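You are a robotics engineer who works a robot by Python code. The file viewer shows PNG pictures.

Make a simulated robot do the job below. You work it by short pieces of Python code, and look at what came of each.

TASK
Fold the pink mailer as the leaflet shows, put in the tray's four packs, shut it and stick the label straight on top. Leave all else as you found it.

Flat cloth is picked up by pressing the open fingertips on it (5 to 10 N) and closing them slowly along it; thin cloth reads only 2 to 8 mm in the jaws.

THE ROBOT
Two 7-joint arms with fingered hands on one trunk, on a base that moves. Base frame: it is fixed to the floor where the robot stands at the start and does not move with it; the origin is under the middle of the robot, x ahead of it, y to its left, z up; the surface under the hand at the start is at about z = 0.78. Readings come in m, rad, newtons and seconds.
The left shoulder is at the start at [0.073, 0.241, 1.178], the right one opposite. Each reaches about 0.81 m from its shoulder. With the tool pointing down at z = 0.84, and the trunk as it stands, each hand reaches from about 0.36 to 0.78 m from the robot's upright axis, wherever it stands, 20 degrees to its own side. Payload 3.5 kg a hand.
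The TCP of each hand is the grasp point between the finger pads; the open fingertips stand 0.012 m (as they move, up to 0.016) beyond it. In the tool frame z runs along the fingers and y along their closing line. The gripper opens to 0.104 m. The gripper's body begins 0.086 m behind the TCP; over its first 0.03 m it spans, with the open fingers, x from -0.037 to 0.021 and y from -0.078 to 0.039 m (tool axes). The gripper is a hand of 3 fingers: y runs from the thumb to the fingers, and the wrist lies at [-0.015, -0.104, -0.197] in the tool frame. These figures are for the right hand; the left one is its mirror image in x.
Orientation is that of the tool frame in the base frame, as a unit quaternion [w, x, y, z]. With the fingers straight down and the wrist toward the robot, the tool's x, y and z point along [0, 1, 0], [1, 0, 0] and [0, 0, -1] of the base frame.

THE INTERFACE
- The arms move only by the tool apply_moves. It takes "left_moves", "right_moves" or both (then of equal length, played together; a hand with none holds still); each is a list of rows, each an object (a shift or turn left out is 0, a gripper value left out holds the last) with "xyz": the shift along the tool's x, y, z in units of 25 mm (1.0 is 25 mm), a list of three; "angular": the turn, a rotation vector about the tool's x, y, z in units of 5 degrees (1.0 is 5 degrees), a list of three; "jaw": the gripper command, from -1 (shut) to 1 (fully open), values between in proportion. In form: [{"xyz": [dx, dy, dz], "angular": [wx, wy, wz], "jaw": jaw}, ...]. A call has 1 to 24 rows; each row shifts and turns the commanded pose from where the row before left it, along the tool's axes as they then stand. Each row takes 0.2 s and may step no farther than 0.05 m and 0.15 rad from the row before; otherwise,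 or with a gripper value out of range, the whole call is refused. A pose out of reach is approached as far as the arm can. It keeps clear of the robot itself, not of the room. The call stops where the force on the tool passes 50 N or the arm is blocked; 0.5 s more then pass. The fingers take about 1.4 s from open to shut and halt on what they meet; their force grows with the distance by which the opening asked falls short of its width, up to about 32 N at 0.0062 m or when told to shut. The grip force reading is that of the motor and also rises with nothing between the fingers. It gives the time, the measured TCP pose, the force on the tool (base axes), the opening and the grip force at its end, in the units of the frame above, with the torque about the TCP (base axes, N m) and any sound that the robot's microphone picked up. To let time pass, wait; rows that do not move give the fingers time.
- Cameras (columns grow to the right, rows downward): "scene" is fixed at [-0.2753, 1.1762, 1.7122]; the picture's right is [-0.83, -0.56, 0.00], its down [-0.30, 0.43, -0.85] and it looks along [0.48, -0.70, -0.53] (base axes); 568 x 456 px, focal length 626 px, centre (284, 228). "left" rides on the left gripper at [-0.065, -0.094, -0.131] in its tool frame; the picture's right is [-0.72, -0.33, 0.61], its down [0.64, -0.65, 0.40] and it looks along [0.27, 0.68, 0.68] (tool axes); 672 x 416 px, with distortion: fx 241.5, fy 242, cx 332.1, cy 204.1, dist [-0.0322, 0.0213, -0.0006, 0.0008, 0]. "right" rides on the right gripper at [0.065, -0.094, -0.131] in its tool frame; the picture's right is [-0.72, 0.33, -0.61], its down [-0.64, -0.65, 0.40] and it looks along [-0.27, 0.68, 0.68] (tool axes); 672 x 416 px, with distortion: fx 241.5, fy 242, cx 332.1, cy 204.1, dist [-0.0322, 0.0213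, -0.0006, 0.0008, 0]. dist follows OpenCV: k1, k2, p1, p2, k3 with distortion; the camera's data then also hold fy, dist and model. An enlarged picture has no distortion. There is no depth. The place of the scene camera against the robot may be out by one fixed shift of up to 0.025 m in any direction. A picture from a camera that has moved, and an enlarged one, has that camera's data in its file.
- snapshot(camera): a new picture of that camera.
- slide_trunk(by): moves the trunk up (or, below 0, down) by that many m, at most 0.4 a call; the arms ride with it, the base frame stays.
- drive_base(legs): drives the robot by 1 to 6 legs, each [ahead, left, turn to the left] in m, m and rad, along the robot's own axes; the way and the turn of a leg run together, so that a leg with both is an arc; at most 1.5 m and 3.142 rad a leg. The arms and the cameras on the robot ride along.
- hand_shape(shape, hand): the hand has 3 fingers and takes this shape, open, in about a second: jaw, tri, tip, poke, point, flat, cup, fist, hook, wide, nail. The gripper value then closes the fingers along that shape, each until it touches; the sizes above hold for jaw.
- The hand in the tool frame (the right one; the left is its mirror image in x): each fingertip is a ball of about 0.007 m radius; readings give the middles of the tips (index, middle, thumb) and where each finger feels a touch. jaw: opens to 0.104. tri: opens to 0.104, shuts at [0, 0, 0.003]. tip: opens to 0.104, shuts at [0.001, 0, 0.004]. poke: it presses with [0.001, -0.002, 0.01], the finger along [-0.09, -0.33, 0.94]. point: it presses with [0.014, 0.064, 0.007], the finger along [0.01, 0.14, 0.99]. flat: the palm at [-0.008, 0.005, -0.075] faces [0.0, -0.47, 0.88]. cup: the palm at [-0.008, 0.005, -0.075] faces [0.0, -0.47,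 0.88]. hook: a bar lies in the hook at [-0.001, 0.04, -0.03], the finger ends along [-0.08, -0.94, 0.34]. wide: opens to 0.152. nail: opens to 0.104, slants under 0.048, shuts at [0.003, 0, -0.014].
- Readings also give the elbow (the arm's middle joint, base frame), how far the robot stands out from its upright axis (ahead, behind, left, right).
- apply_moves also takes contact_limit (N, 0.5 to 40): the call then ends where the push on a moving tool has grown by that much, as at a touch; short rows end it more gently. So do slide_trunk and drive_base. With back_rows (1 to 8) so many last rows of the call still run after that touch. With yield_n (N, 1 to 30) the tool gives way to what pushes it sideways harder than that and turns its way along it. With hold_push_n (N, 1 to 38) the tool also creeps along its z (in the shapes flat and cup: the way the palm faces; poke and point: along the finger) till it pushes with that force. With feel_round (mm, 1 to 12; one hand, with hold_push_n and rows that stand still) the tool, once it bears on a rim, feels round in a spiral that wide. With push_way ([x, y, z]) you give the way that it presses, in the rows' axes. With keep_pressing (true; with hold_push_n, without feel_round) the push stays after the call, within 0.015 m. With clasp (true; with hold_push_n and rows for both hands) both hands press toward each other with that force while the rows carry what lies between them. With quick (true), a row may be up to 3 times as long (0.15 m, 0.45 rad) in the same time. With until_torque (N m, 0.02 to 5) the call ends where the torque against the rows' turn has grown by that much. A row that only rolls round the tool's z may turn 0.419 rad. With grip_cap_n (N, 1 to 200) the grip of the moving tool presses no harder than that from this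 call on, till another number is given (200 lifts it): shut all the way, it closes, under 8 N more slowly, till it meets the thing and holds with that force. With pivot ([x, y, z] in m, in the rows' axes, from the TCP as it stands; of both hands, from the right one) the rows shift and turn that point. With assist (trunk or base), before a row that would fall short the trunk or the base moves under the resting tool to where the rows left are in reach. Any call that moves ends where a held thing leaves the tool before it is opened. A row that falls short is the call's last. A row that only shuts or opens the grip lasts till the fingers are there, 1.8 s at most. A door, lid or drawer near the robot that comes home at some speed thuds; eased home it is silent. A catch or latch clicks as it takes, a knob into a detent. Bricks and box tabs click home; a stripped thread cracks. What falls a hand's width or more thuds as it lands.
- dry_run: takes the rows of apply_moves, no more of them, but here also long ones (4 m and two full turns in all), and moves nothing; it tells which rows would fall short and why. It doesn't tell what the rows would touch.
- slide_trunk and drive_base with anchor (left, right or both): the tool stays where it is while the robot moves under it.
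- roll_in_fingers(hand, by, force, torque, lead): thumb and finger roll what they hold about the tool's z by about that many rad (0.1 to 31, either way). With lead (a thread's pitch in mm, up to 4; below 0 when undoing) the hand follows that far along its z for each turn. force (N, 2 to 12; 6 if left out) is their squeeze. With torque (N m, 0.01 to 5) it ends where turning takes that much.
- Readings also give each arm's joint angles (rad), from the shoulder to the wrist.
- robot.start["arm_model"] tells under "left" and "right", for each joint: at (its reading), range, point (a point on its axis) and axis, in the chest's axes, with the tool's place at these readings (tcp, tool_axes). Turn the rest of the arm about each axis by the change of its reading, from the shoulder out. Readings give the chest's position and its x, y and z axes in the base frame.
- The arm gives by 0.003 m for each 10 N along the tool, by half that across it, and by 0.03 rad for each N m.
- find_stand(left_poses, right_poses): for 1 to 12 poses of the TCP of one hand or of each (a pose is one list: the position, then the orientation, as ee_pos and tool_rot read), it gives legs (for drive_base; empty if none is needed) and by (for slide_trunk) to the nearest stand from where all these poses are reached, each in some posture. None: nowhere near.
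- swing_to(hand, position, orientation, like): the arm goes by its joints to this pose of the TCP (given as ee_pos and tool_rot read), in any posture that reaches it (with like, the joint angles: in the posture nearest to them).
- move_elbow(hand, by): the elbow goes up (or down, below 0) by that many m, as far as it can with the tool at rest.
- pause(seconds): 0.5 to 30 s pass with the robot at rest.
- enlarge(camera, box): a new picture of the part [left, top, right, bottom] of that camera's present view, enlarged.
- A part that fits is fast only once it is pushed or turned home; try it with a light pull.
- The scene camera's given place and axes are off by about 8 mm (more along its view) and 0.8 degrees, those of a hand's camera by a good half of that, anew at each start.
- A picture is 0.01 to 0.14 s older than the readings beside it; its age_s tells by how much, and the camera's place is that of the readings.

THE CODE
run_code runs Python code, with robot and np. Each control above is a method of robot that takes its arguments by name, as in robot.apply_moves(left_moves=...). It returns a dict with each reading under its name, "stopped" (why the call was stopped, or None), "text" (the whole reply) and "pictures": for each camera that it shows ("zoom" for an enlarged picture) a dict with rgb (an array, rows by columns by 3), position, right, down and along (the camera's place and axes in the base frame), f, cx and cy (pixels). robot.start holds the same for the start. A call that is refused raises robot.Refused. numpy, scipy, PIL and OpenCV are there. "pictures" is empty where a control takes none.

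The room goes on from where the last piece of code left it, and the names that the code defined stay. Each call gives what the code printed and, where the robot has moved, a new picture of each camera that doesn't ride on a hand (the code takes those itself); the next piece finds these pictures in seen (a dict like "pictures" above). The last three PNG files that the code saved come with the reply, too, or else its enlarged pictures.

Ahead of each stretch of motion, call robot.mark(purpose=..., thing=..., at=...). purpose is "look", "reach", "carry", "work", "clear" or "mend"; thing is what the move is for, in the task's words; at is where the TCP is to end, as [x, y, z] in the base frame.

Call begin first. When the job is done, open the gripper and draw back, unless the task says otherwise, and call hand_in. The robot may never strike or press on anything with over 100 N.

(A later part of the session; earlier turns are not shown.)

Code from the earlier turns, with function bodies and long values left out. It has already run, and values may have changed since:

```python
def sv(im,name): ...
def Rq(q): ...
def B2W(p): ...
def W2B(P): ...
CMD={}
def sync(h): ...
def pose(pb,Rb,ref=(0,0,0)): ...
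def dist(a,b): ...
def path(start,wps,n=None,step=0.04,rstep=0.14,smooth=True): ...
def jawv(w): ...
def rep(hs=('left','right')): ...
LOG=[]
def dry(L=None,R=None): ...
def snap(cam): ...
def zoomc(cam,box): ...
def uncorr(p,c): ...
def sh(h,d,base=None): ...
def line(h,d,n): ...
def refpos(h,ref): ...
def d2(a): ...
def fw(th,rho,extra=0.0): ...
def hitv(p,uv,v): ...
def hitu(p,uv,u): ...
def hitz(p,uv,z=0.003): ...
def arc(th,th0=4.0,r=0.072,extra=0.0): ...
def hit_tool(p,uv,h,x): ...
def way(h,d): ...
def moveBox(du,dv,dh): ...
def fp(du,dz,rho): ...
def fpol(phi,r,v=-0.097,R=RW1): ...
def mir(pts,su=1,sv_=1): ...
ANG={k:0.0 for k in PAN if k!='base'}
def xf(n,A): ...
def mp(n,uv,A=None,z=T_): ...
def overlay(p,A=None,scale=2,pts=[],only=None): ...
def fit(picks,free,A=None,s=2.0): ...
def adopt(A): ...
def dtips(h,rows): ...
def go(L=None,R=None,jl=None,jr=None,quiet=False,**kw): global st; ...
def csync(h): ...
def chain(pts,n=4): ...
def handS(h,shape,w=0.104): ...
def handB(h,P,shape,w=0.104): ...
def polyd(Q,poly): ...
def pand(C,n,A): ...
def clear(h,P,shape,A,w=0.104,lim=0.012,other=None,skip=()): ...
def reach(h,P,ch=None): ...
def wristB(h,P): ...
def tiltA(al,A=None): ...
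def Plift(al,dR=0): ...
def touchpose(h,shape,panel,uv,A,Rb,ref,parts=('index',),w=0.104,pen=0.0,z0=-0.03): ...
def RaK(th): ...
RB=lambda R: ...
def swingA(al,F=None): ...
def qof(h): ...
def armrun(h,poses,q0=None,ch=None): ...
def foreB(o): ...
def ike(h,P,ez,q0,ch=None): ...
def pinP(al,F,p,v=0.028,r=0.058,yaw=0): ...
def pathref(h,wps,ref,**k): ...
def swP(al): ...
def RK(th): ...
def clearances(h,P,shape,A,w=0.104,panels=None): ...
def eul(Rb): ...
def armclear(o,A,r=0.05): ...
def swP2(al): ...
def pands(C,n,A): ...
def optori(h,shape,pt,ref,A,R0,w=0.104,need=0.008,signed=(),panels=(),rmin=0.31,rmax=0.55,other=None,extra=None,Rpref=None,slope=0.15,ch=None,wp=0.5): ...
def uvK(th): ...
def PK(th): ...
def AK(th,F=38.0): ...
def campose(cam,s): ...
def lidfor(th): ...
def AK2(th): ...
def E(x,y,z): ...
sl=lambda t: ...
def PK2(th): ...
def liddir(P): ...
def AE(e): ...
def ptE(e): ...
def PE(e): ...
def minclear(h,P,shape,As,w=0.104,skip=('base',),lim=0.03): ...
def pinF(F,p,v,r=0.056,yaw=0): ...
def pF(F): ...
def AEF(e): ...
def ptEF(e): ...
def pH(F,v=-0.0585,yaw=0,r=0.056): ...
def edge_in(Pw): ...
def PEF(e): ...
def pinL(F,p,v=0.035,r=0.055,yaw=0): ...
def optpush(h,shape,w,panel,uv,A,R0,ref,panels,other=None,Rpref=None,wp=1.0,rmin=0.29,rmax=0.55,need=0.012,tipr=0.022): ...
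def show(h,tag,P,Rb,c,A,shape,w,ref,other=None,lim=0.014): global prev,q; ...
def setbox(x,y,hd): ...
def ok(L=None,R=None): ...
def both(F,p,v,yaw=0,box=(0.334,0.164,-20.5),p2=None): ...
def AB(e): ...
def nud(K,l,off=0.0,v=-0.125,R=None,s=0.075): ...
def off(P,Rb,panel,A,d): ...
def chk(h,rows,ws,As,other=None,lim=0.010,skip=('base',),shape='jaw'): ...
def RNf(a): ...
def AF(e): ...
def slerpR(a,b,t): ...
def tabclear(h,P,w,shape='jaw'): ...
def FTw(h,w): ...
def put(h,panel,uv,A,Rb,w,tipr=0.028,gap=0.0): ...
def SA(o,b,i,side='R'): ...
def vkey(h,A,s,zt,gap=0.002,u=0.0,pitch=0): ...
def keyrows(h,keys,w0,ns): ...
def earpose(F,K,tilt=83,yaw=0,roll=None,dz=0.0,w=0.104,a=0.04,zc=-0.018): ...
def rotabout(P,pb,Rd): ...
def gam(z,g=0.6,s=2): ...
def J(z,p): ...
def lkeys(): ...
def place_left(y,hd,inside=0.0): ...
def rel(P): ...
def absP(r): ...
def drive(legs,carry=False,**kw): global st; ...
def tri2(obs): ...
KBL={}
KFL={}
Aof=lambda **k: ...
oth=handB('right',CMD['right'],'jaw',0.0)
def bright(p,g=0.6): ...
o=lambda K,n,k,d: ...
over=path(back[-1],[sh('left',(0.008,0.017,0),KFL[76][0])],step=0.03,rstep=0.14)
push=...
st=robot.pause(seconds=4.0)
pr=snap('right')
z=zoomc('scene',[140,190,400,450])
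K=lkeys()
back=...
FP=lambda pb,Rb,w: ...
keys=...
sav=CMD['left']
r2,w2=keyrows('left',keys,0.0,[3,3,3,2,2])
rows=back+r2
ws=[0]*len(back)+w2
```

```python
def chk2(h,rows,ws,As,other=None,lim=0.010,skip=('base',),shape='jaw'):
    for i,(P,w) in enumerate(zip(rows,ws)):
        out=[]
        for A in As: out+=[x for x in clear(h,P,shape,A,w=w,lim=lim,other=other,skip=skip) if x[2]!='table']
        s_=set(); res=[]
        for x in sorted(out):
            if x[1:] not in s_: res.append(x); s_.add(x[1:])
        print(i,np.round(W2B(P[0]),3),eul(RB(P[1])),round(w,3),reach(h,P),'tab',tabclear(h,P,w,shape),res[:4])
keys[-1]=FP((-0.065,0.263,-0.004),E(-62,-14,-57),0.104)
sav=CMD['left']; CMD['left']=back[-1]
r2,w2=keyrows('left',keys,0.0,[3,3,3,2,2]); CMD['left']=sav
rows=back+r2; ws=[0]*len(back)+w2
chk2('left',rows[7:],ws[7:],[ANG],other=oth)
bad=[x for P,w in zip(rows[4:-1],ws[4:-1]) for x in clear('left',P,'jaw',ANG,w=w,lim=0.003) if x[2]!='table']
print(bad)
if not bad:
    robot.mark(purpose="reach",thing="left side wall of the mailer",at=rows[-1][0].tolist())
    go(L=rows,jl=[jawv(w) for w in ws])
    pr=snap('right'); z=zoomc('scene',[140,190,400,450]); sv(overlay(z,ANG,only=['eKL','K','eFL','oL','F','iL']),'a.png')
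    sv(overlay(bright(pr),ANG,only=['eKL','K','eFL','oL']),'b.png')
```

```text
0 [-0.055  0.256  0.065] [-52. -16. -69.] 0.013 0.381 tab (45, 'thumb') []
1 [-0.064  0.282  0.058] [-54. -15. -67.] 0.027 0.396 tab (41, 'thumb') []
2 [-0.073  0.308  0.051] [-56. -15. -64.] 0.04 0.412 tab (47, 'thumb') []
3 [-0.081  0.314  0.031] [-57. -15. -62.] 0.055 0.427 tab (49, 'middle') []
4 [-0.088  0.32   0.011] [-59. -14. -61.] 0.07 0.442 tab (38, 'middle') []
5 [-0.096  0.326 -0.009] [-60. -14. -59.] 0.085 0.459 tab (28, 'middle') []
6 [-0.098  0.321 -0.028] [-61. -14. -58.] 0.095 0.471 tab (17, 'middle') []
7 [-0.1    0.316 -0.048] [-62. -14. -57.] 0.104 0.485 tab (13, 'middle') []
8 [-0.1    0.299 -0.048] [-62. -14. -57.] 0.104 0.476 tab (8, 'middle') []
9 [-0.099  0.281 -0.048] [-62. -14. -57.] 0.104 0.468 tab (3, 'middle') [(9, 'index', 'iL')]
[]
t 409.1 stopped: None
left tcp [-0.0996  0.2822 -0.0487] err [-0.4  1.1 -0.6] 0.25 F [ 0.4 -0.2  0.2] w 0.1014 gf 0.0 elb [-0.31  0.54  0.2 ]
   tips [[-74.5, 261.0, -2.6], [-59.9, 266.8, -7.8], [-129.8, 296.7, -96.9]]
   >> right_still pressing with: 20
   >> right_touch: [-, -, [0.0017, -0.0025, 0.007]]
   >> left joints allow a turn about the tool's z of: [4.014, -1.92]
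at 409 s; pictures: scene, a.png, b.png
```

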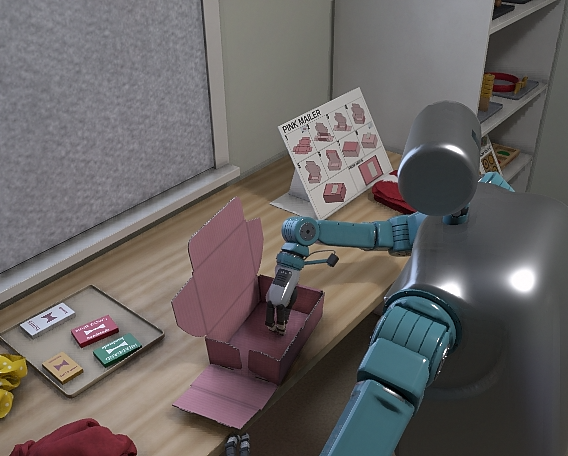

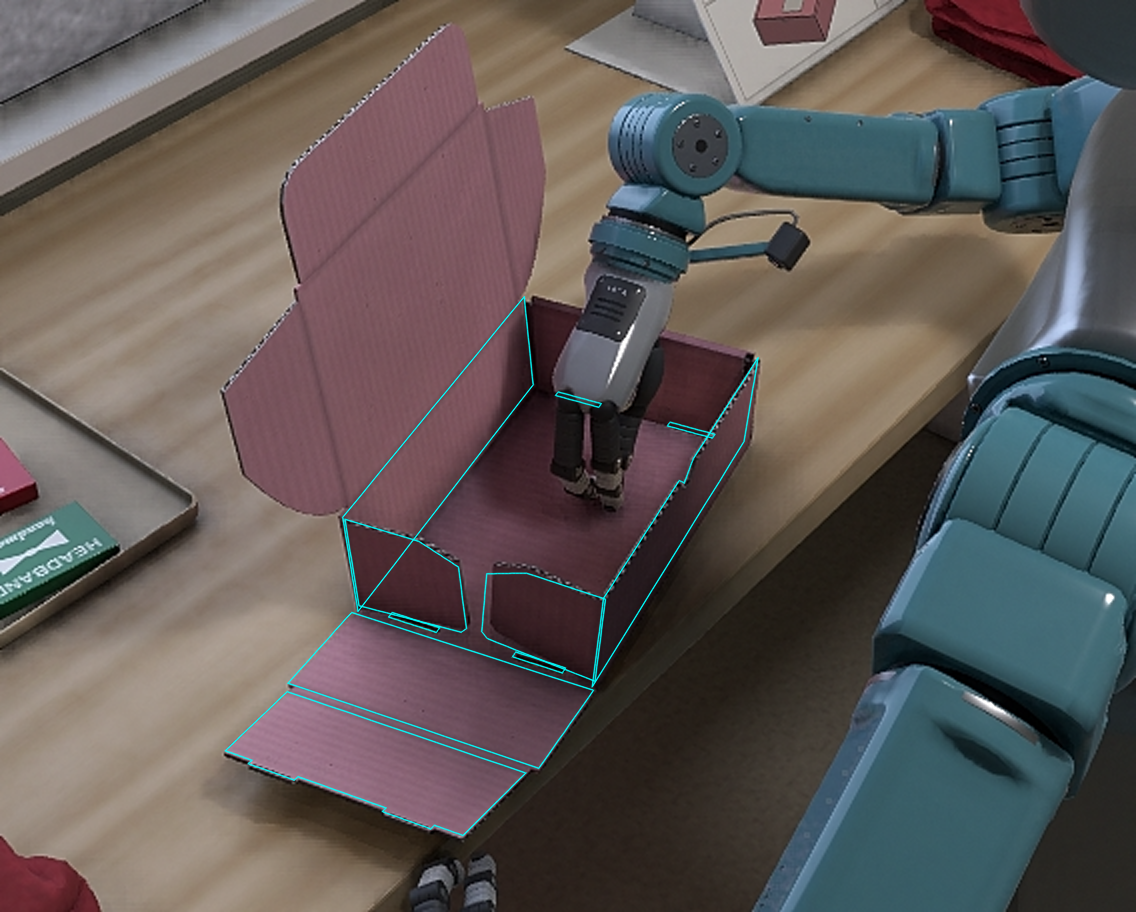

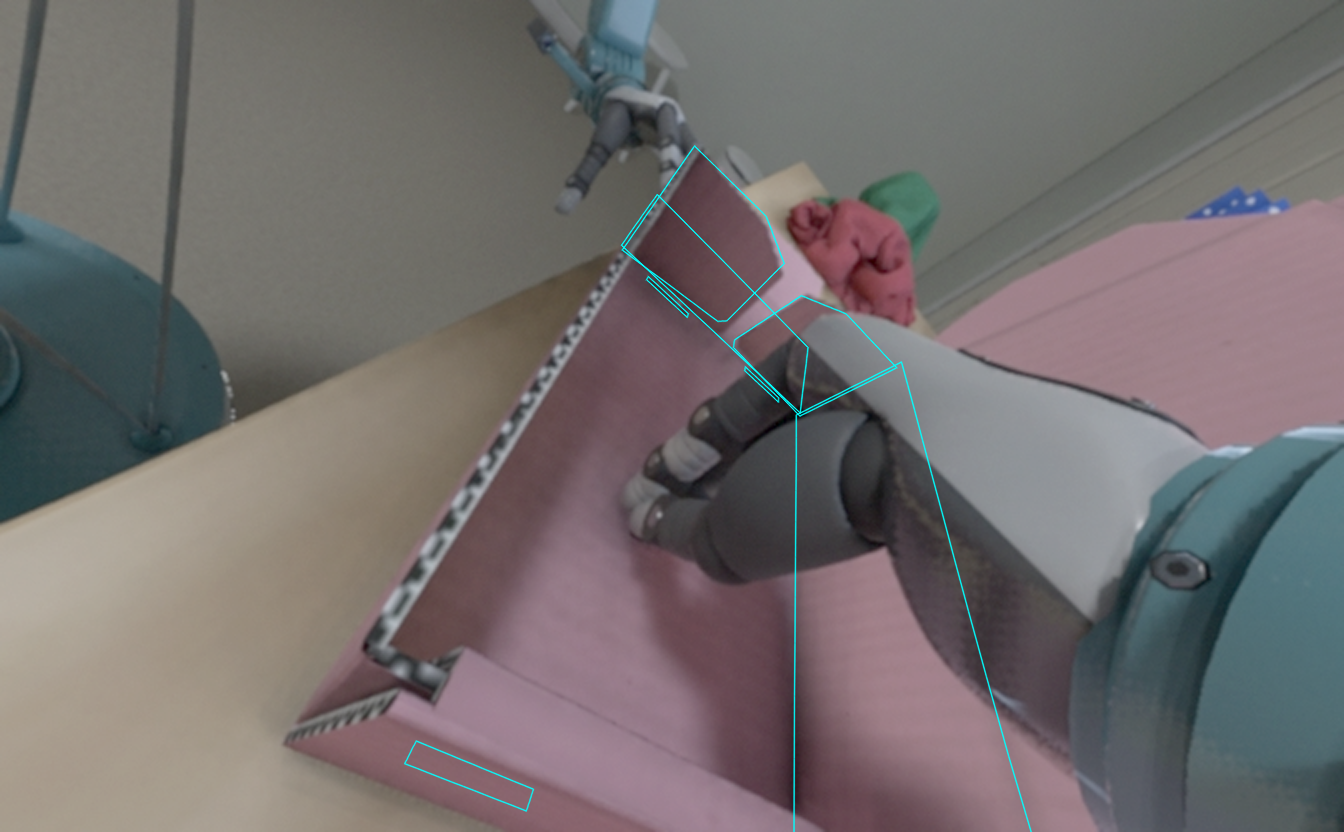

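```python
ANG['eKL']=91; ANG['eFL']=94
K=lkeys()
rows,ws=keyrows('left',[(K[i][0],K[i][1]) for i in (2,3,4,5,6)],0.104,[1,4,4,4,4])
print([tabclear('left',P,w) for P,w in zip(rows,ws)][:7]); print(ok(L=rows))
robot.mark(purpose="work",thing="left side wall of the mailer",at=rows[-1][0].tolist())
go(L=rows[:5],jl=1)
z=zoomc('scene',[140,190,400,450]); sv(overlay(z,K[3][2],only=['eKL','K','eFL','oL','F','iL']),'a.png')
```

```text
[(0, 'middle'), (9, 'middle'), (22, 'middle'), (35, 'middle'), (49, 'middle'), (52, 'thumb'), (45, 'thumb')]
every row is in reach
t 410.7 stopped: None
left tcp [-0.0858  0.2683  0.0123] err [-1.6 -0.  -0.7] 0.33 F [ 0.3 -0.1 -0.6] w 0.1029 gf 0.0 elb [-0.31  0.56  0.25]
   tips [[-64.9, 243.0, 58.5], [-49.8, 248.1, 54.4], [-112.0, 287.4, -36.6]]
   >> left_touch: [[-0.0103, 0.064, 0.0074], -, -]
   >> right_still pressing with: 20
   >> right_touch: [-, -, [0.0022, -0.0017, 0.0066]]
   >> left joints allow a turn about the tool's z of: [4.189, -1.745]
at 411 s; pictures: scene, a.png
```

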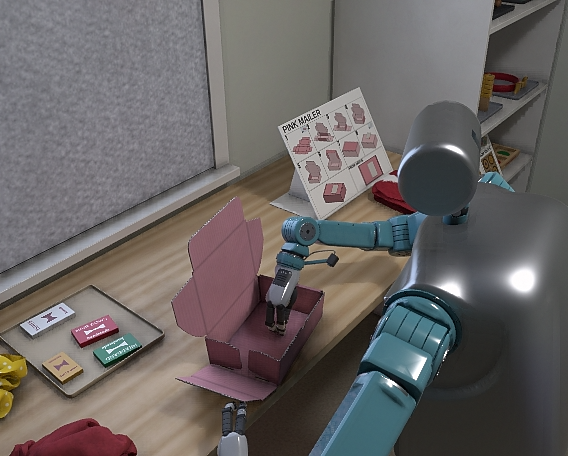

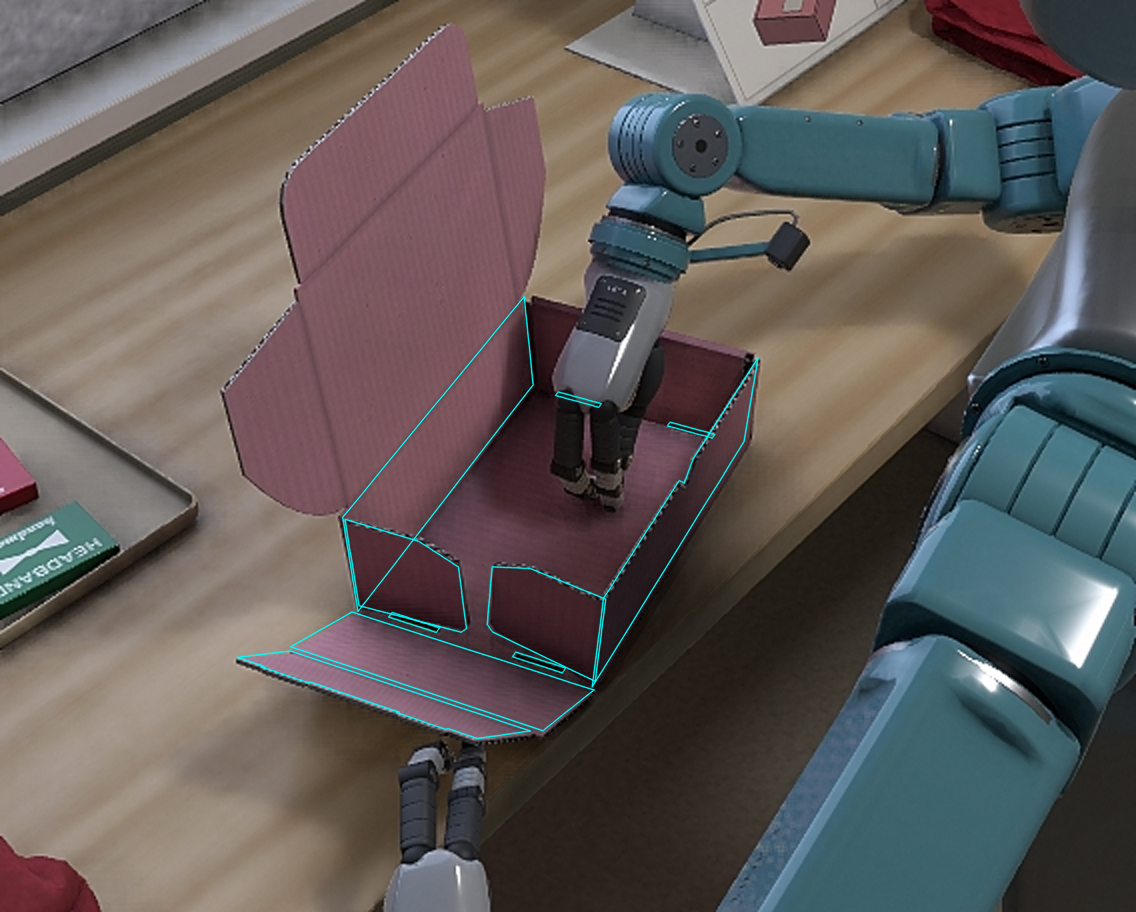

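```python
r7,w7=keyrows('left',[(K[i][0],K[i][1]) for i in (4,5,6)],0.104,[4,4,4])
go(L=r7,jl=1)
z=zoomc('scene',[140,190,400,450]); sv(overlay(z,K[6][2],only=['eKL','K','eFL','oL','F','iL']),'a.png')
pr=snap('right'); sv(overlay(bright(pr),K[6][2],only=['eKL','K','eFL','oL','iL']),'b.png')
pl=snap('left'); sv(overlay(bright(pl),K[6][2],only=['F','K','oL','iL']),'c.png')
```

```text
t 413.6 stopped: None
left tcp [-0.0387  0.1514  0.0904] err [-0.6  0.9 -0.5] 0.28 F [ 0.1  0.4 -0.1] w 0.1034 gf 0.0 elb [-0.24  0.54  0.24]
   tips [[-39.4, 109.5, 132.0], [-23.2, 109.0, 132.3], [-43.5, 188.9, 45.5]]
   >> left_touch: [-, [0.0072, 0.0617, 0.0114], -]
   >> right_still pressing with: 20
   >> right_touch: [-, -, [0.002, -0.0019, 0.0073]]
   >> left joints allow a turn about the tool's z of: [6.283, -3.316]
at 414 s; pictures: scene, a.png, b.png, c.png
```

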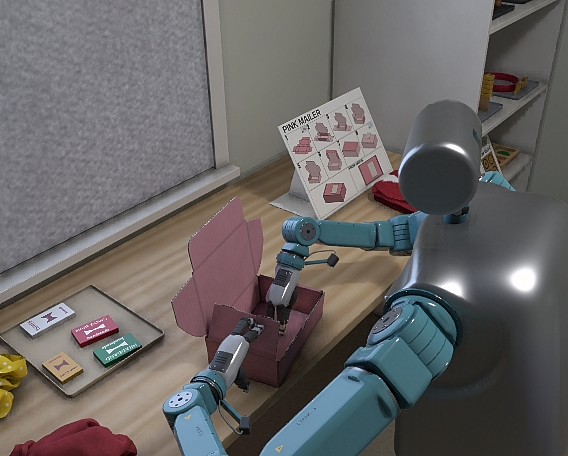

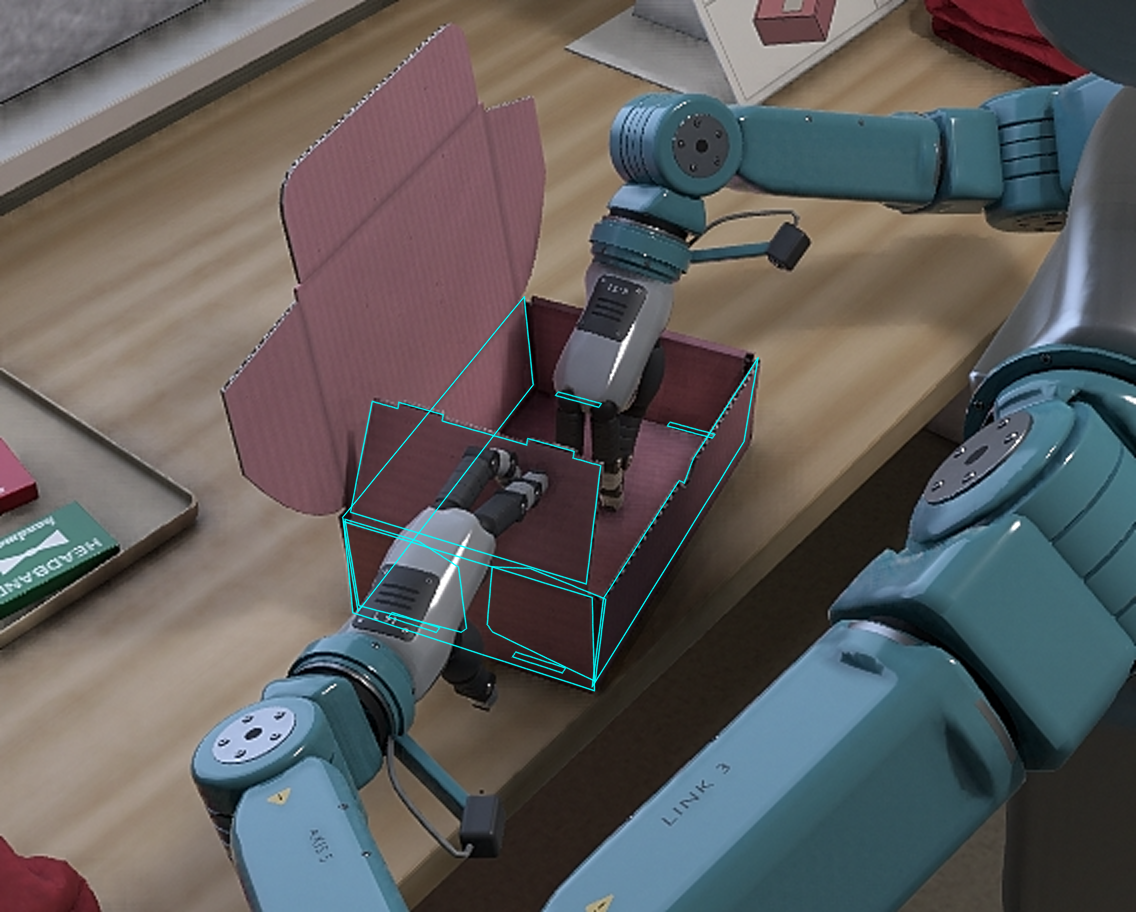

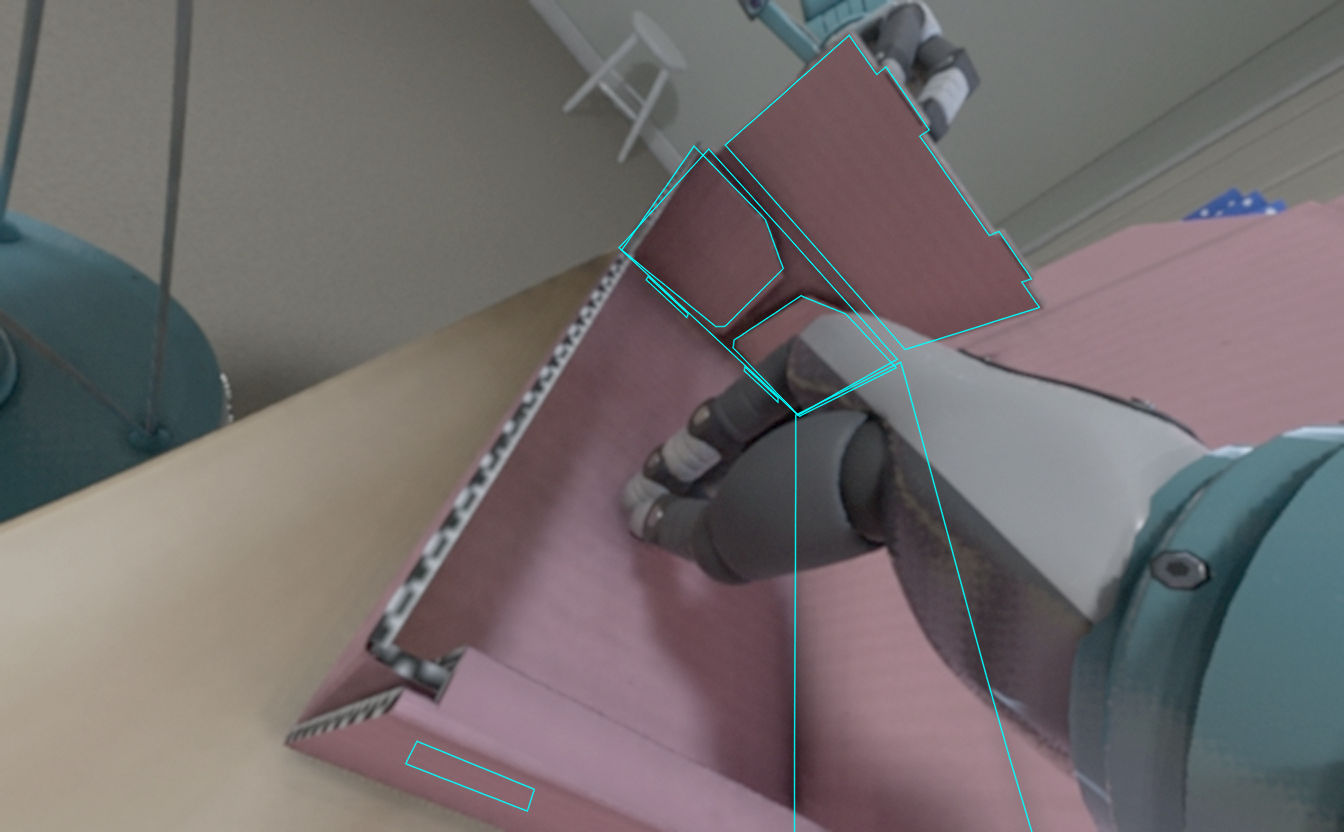

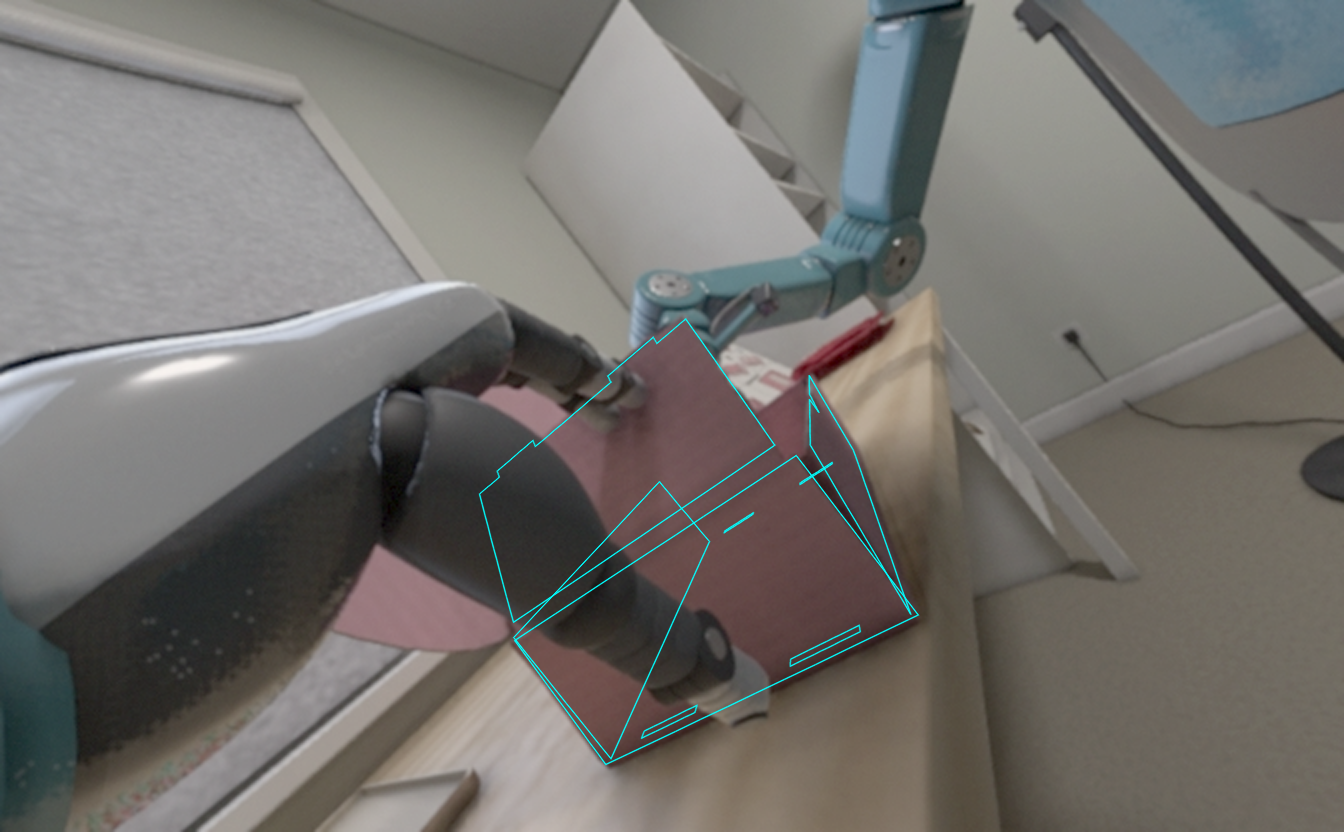

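```python
r8,w8=keyrows('left',[(K[i][0],K[i][1]) for i in (7,8,9,10,11,12)],0.104,[3,3,3,3,2,2])
othR=handB('right',(np.array(st['right_ee_pos']),Rq(st['right_tool_rot'])),'jaw',0.0)
chk2('left',r8,w8,[ANG],other=othR,skip=('base','oL','bL','iL'))
print(ok(L=r8))
for i,s_ in enumerate(LOG):
    if 'click' in s_['text']: print(i,s_['time'],[l for l in s_['text'].split('\n') if 'click' in l])
```

```text
0 [-0.034  0.142  0.089] [-45.   0. -87.] 0.101 0.388 tab (39, 'thumb') []
1 [-0.029  0.134  0.087] [-43.   0. -88.] 0.098 0.388 tab (39, 'thumb') []
2 [-0.025  0.125  0.084] [-40.   0. -90.] 0.095 0.389 tab (40, 'thumb') []
3 [-0.022  0.118  0.078] [-37.   0. -90.] 0.087 0.389 tab (38, 'thumb') []
4 [-0.02   0.111  0.073] [-35.   0. -90.] 0.08 0.389 tab (36, 'thumb') []
5 [-0.017  0.103  0.067] [-32.   0. -90.] 0.072 0.389 tab (34, 'thumb') []
6 [-0.015  0.103  0.061] [-28.   0. -90.] 0.066 0.387 tab (32, 'thumb') []
7 [-0.013  0.102  0.056] [-24.   0. -90.] 0.061 0.385 tab (31, 'thumb') []
8 [-0.011  0.102  0.051] [-19.   0. -90.] 0.055 0.385 tab (29, 'thumb') [(10, 'thumb', 'eFL')]
9 [-0.009  0.104  0.047] [-15.   0. -90.] 0.048 0.384 tab (29, 'thumb') [(10, 'thumb', 'eFL')]
10 [-0.008  0.106  0.043] [-10.   0. -90.] 0.041 0.384 tab (27, 'thumb') [(9, 'thumb', 'eFL')]
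11 [-0.006  0.108  0.039] [ -6.   0. -90.] 0.035 0.385 tab (26, 'thumb') [(9, 'thumb', 'eFL')]
12 [-0.005  0.111  0.037] [ -3.   0. -90.] 0.028 0.386 tab (25, 'thumb') [(9, 'thumb', 'eFL'), (9, 'thumb', 'eKL')]
13 [-0.003  0.114  0.035] [  0.   0. -90.] 0.022 0.387 tab (24, 'middle') [(8, 'thumb', 'eKL'), (10, 'index', 'eFL'), (10, 'thumb', 'eFL')]
14 [-0.003  0.117  0.035] [  2.   0. -90.] 0.016 0.387 tab (24, 'middle') [(5, 'index', 'eFL'), (8, 'thumb', 'eKL'), (9, 'middle', 'eKL'), (10, 'thumb', 'eFL')]
15 [-0.003  0.119  0.035] [  4.  -0. -90.] 0.011 0.387 tab (24, 'middle') [(-1, 'index', 'eFL'), (3, 'middle', 'eKL'), (8, 'thumb', 'eKL'), (10, 'thumb', 'eFL')]
every row is in reach
122 369.3 ['heard: click, click']
at 414 s; pictures: scene
```

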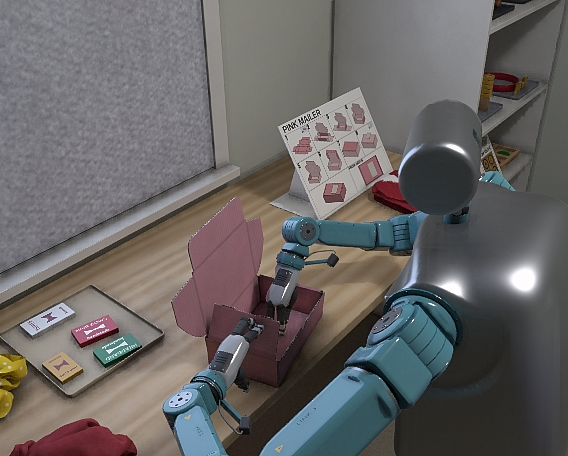

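```python
robot.mark(purpose="work",thing="left inner wall of the mailer",at=r8[-1][0].tolist())
go(L=r8[:12],jl=[jawv(w) for w in w8[:12]],grip_cap_n=12)
Ax=K[10][2]
z=zoomc('scene',[200,290,340,410]); sv(overlay(bright(z),Ax,only=['K','oL','F','iL','bL']),'a.png')
pr=snap('right'); sv(overlay(bright(pr),Ax,only=['K','oL','iL']),'b.png')
pl=snap('left'); sv(overlay(bright(pl),Ax,only=['F','K','oL','iL']),'c.png')
```

```text
t 416.5 stopped: stopped in row 12 (left hand): the held thing left the tool; the commanded pose is now the measured one
left tcp [-0.0075  0.1056  0.0442] err [-1.5 -2.6  5.4] 6.79 F [-0.6 -0.5  0.3] w 0.0497 gf 4.8 elb [-0.14  0.47  0.3 ]
   tips [[-13.4, 73.6, 47.5], [3.2, 72.1, 46.9], [-7.4, 135.1, 35.3]]
   >> left_touch: [[-0.0065, 0.0281, 0.0077], [0.0113, 0.0282, 0.0078], [-0.0001, -0.025, 0.0041]]
   >> right_still pressing with: 20
   >> right_touch: [-, -, [0.0017, -0.0024, 0.0069]]
   >> left joints allow a turn about the tool's z of: [6.109, -0.175]
   >> stopped in row 12 (left hand): the held thing left the tool; the commanded pose is now the measured one
at 418 s; pictures: scene, a.png, b.png, c.png
```

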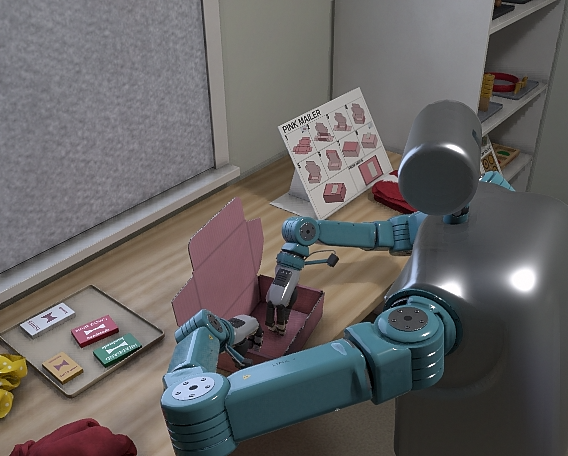

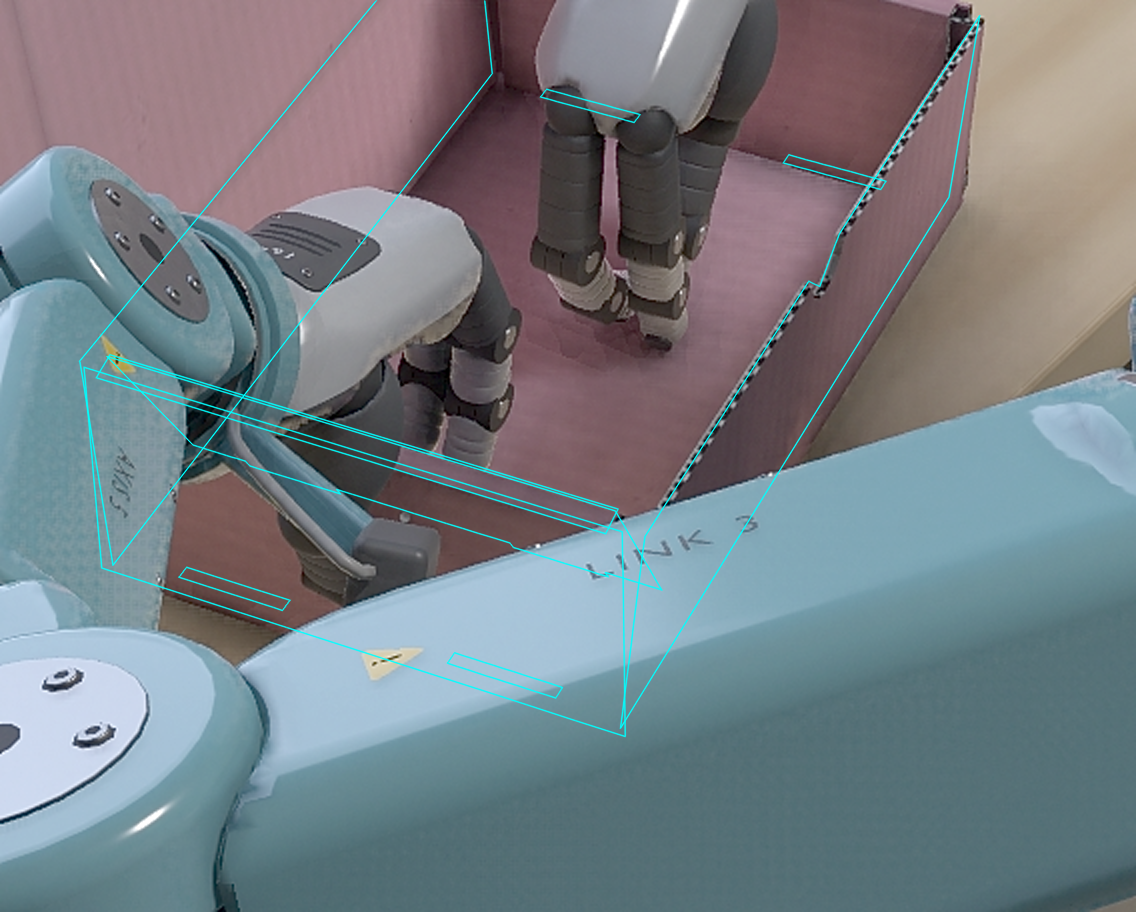

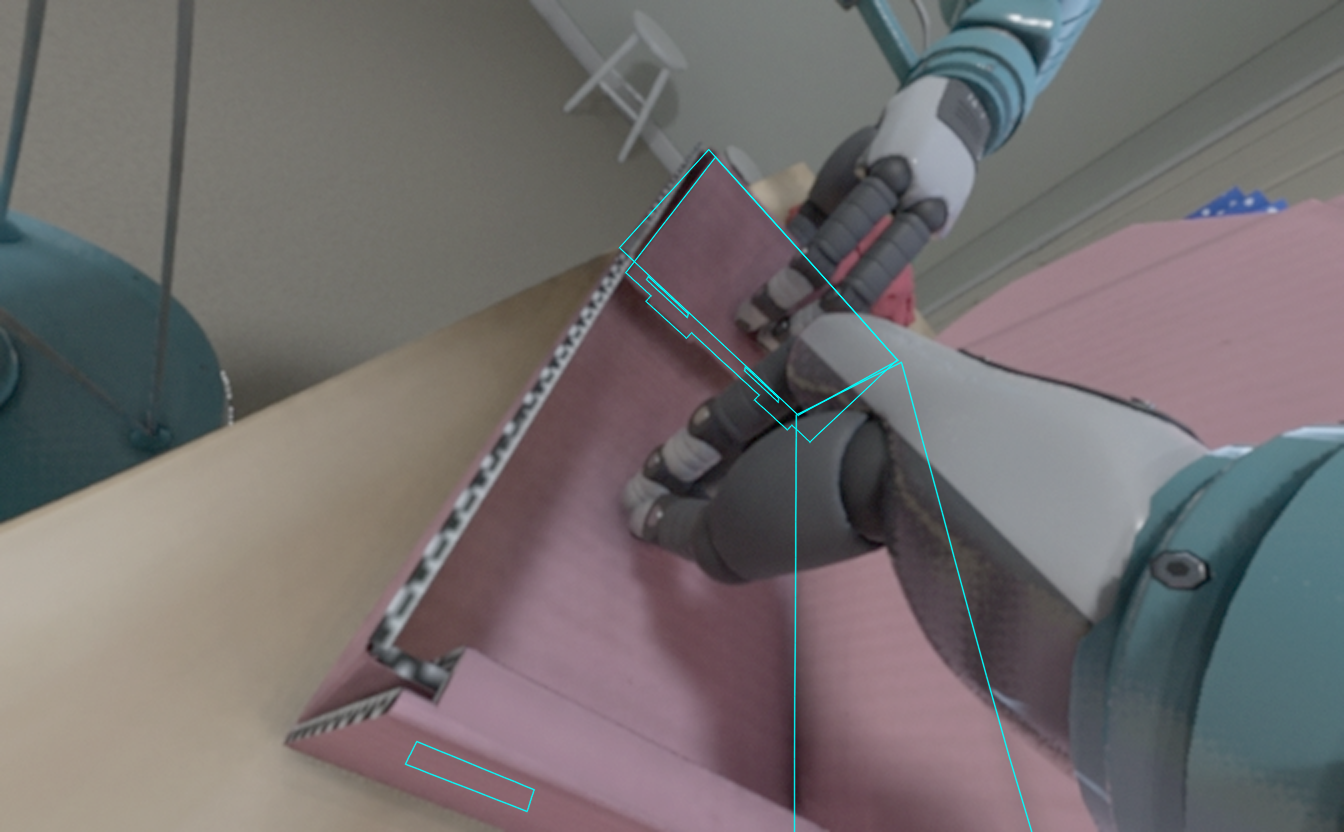

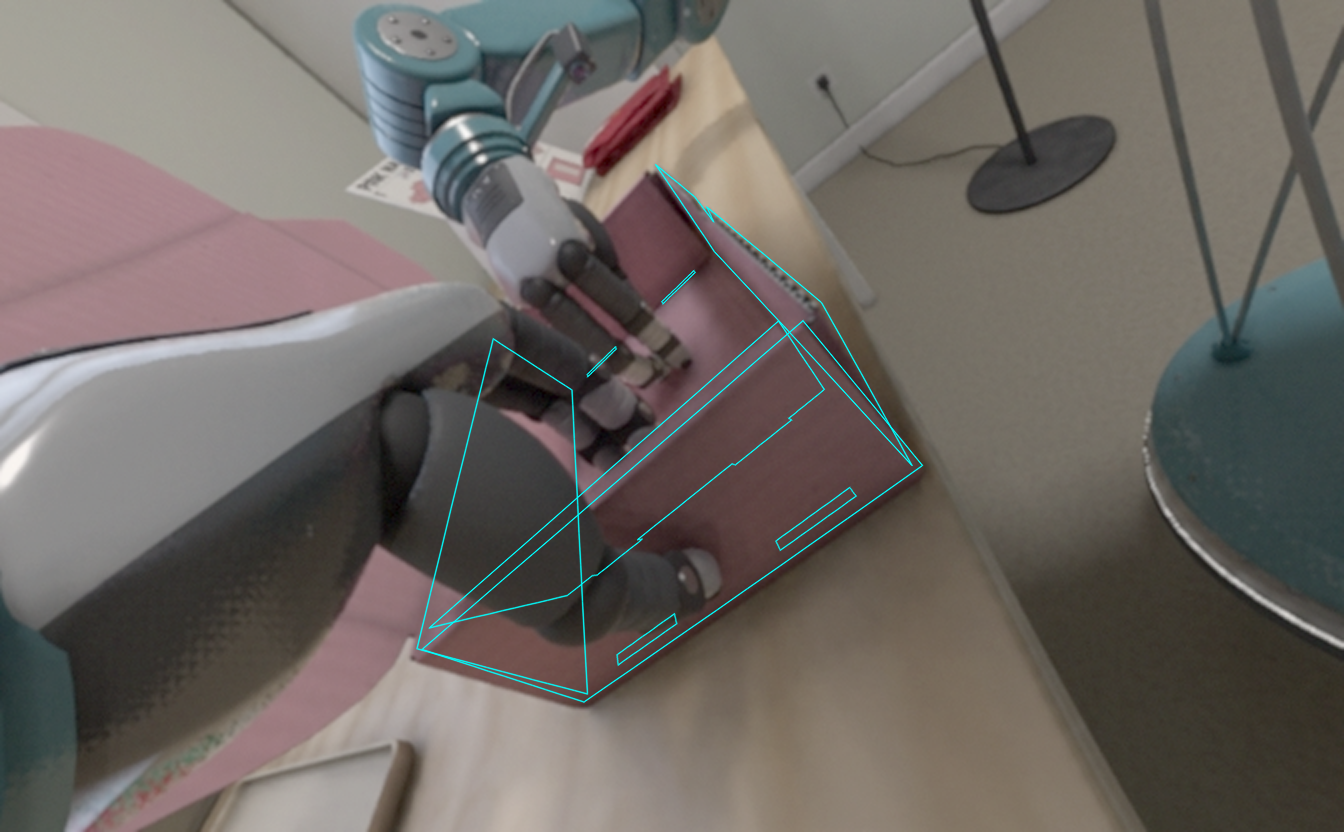

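```python
r9,w9=keyrows('left',[(K[i][0],K[i][1]) for i in (10,11,12)],0.048,[2,3,3])
r9=[sh('left',(0,-0.001,0),P) for P in r9]; r9+=[r9[-1]]*2; w9+=[0.004,0.0]
go(L=r9,jl=[jawv(w) for w in w9],grip_cap_n=14)
Ax=SA(91,86,94,'L')
def look3(Ax,only=['K','oL','F','iL','bL'],box=[200,290,340,410]):
    global z,pr,pl
    z=zoomc('scene',box); sv(overlay(bright(z),Ax,only=only),'a.png')
    pr=snap('right'); sv(overlay(bright(pr),Ax,only=only),'b.png')
    pl=snap('left'); sv(overlay(bright(pl),Ax,only=only),'c.png')
look3(Ax)
```

```text
t 420.4 stopped: None
left tcp [-0.0047  0.1167  0.0371] err [-1.7 -1.6  1.7] 0.43 F [-3.9  0.8  3.6] w 0.0199 gf 14.2 elb [-0.11  0.44  0.34]
   tips [[-10.3, 101.4, 33.4], [6.3, 101.0, 33.4], [-6.9, 132.9, 34.7]]
   >> left_mean force: [-3.16, 0.19, 2.48]
   >> left_touch: [[-0.0064, 0.0106, 0.0047], [0.0109, 0.0109, 0.0054], [-0.0023, -0.0105, 0.0024]]
   >> right_mean force: [0.54, -3.93, 19.33]
   >> right_still pressing with: 20
   >> right_touch: [-, -, [0.0023, -0.0018, 0.0071]]
   >> left joints allow a turn about the tool's z of: [5.76, -0.175]
at 420 s; pictures: scene, a.png, b.png, c.png
```

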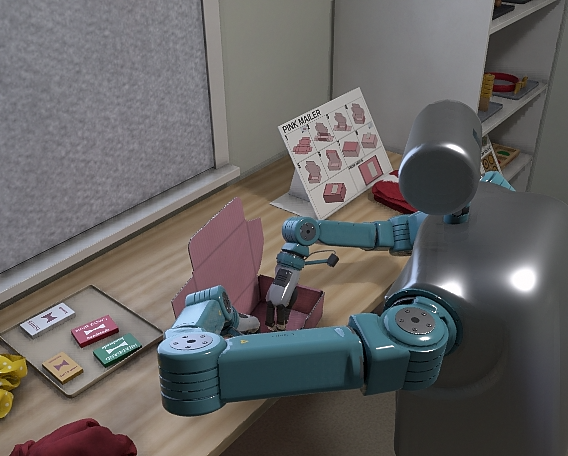

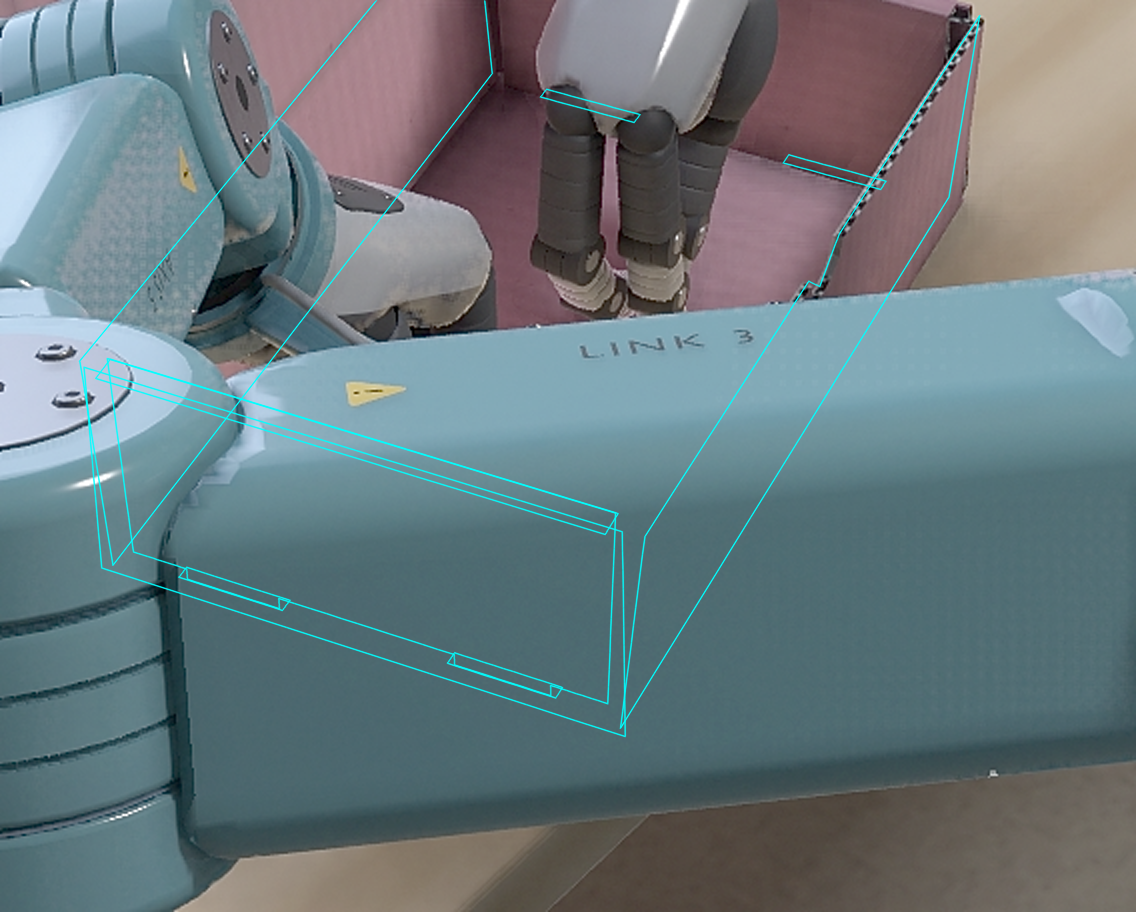

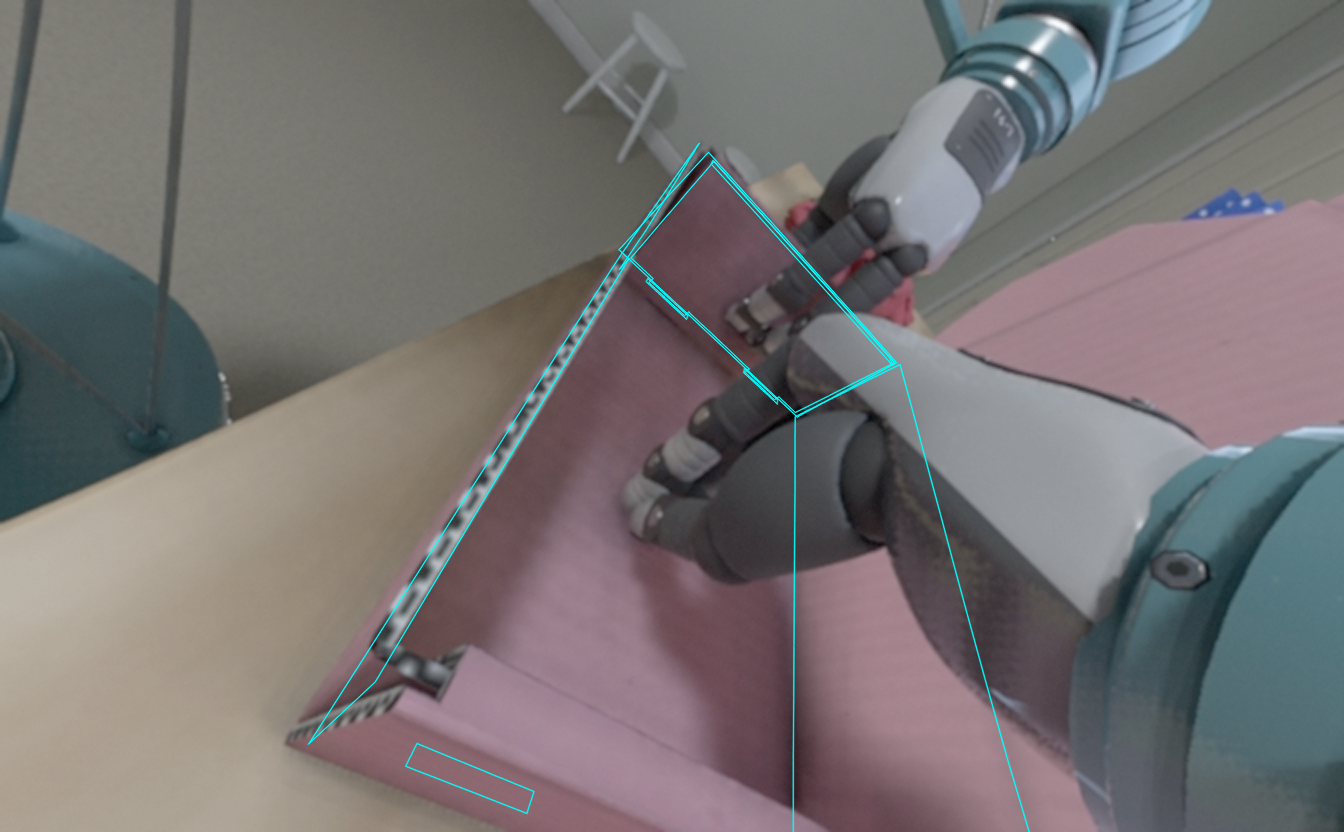

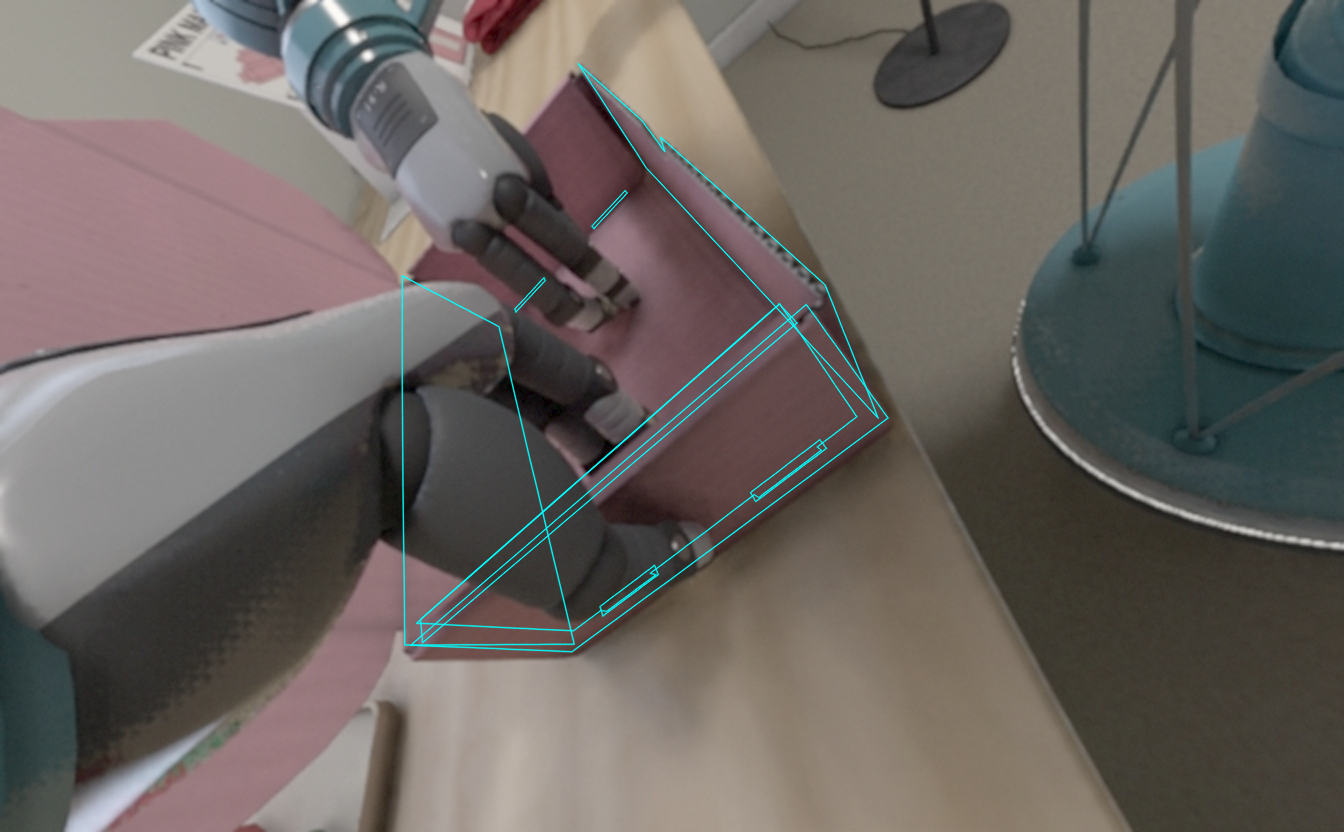

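```python
z1=zoomc('right',[295,60,425,200]); sv(gam(z1),'a.png')
z2=zoomc('left',[340,120,460,230]); sv(gam(z2),'b.png')
z3=zoomc('left',[180,270,300,345]); sv(gam(z3),'c.png')
```

```text
at 420 s; pictures: a.png, b.png, c.png
```

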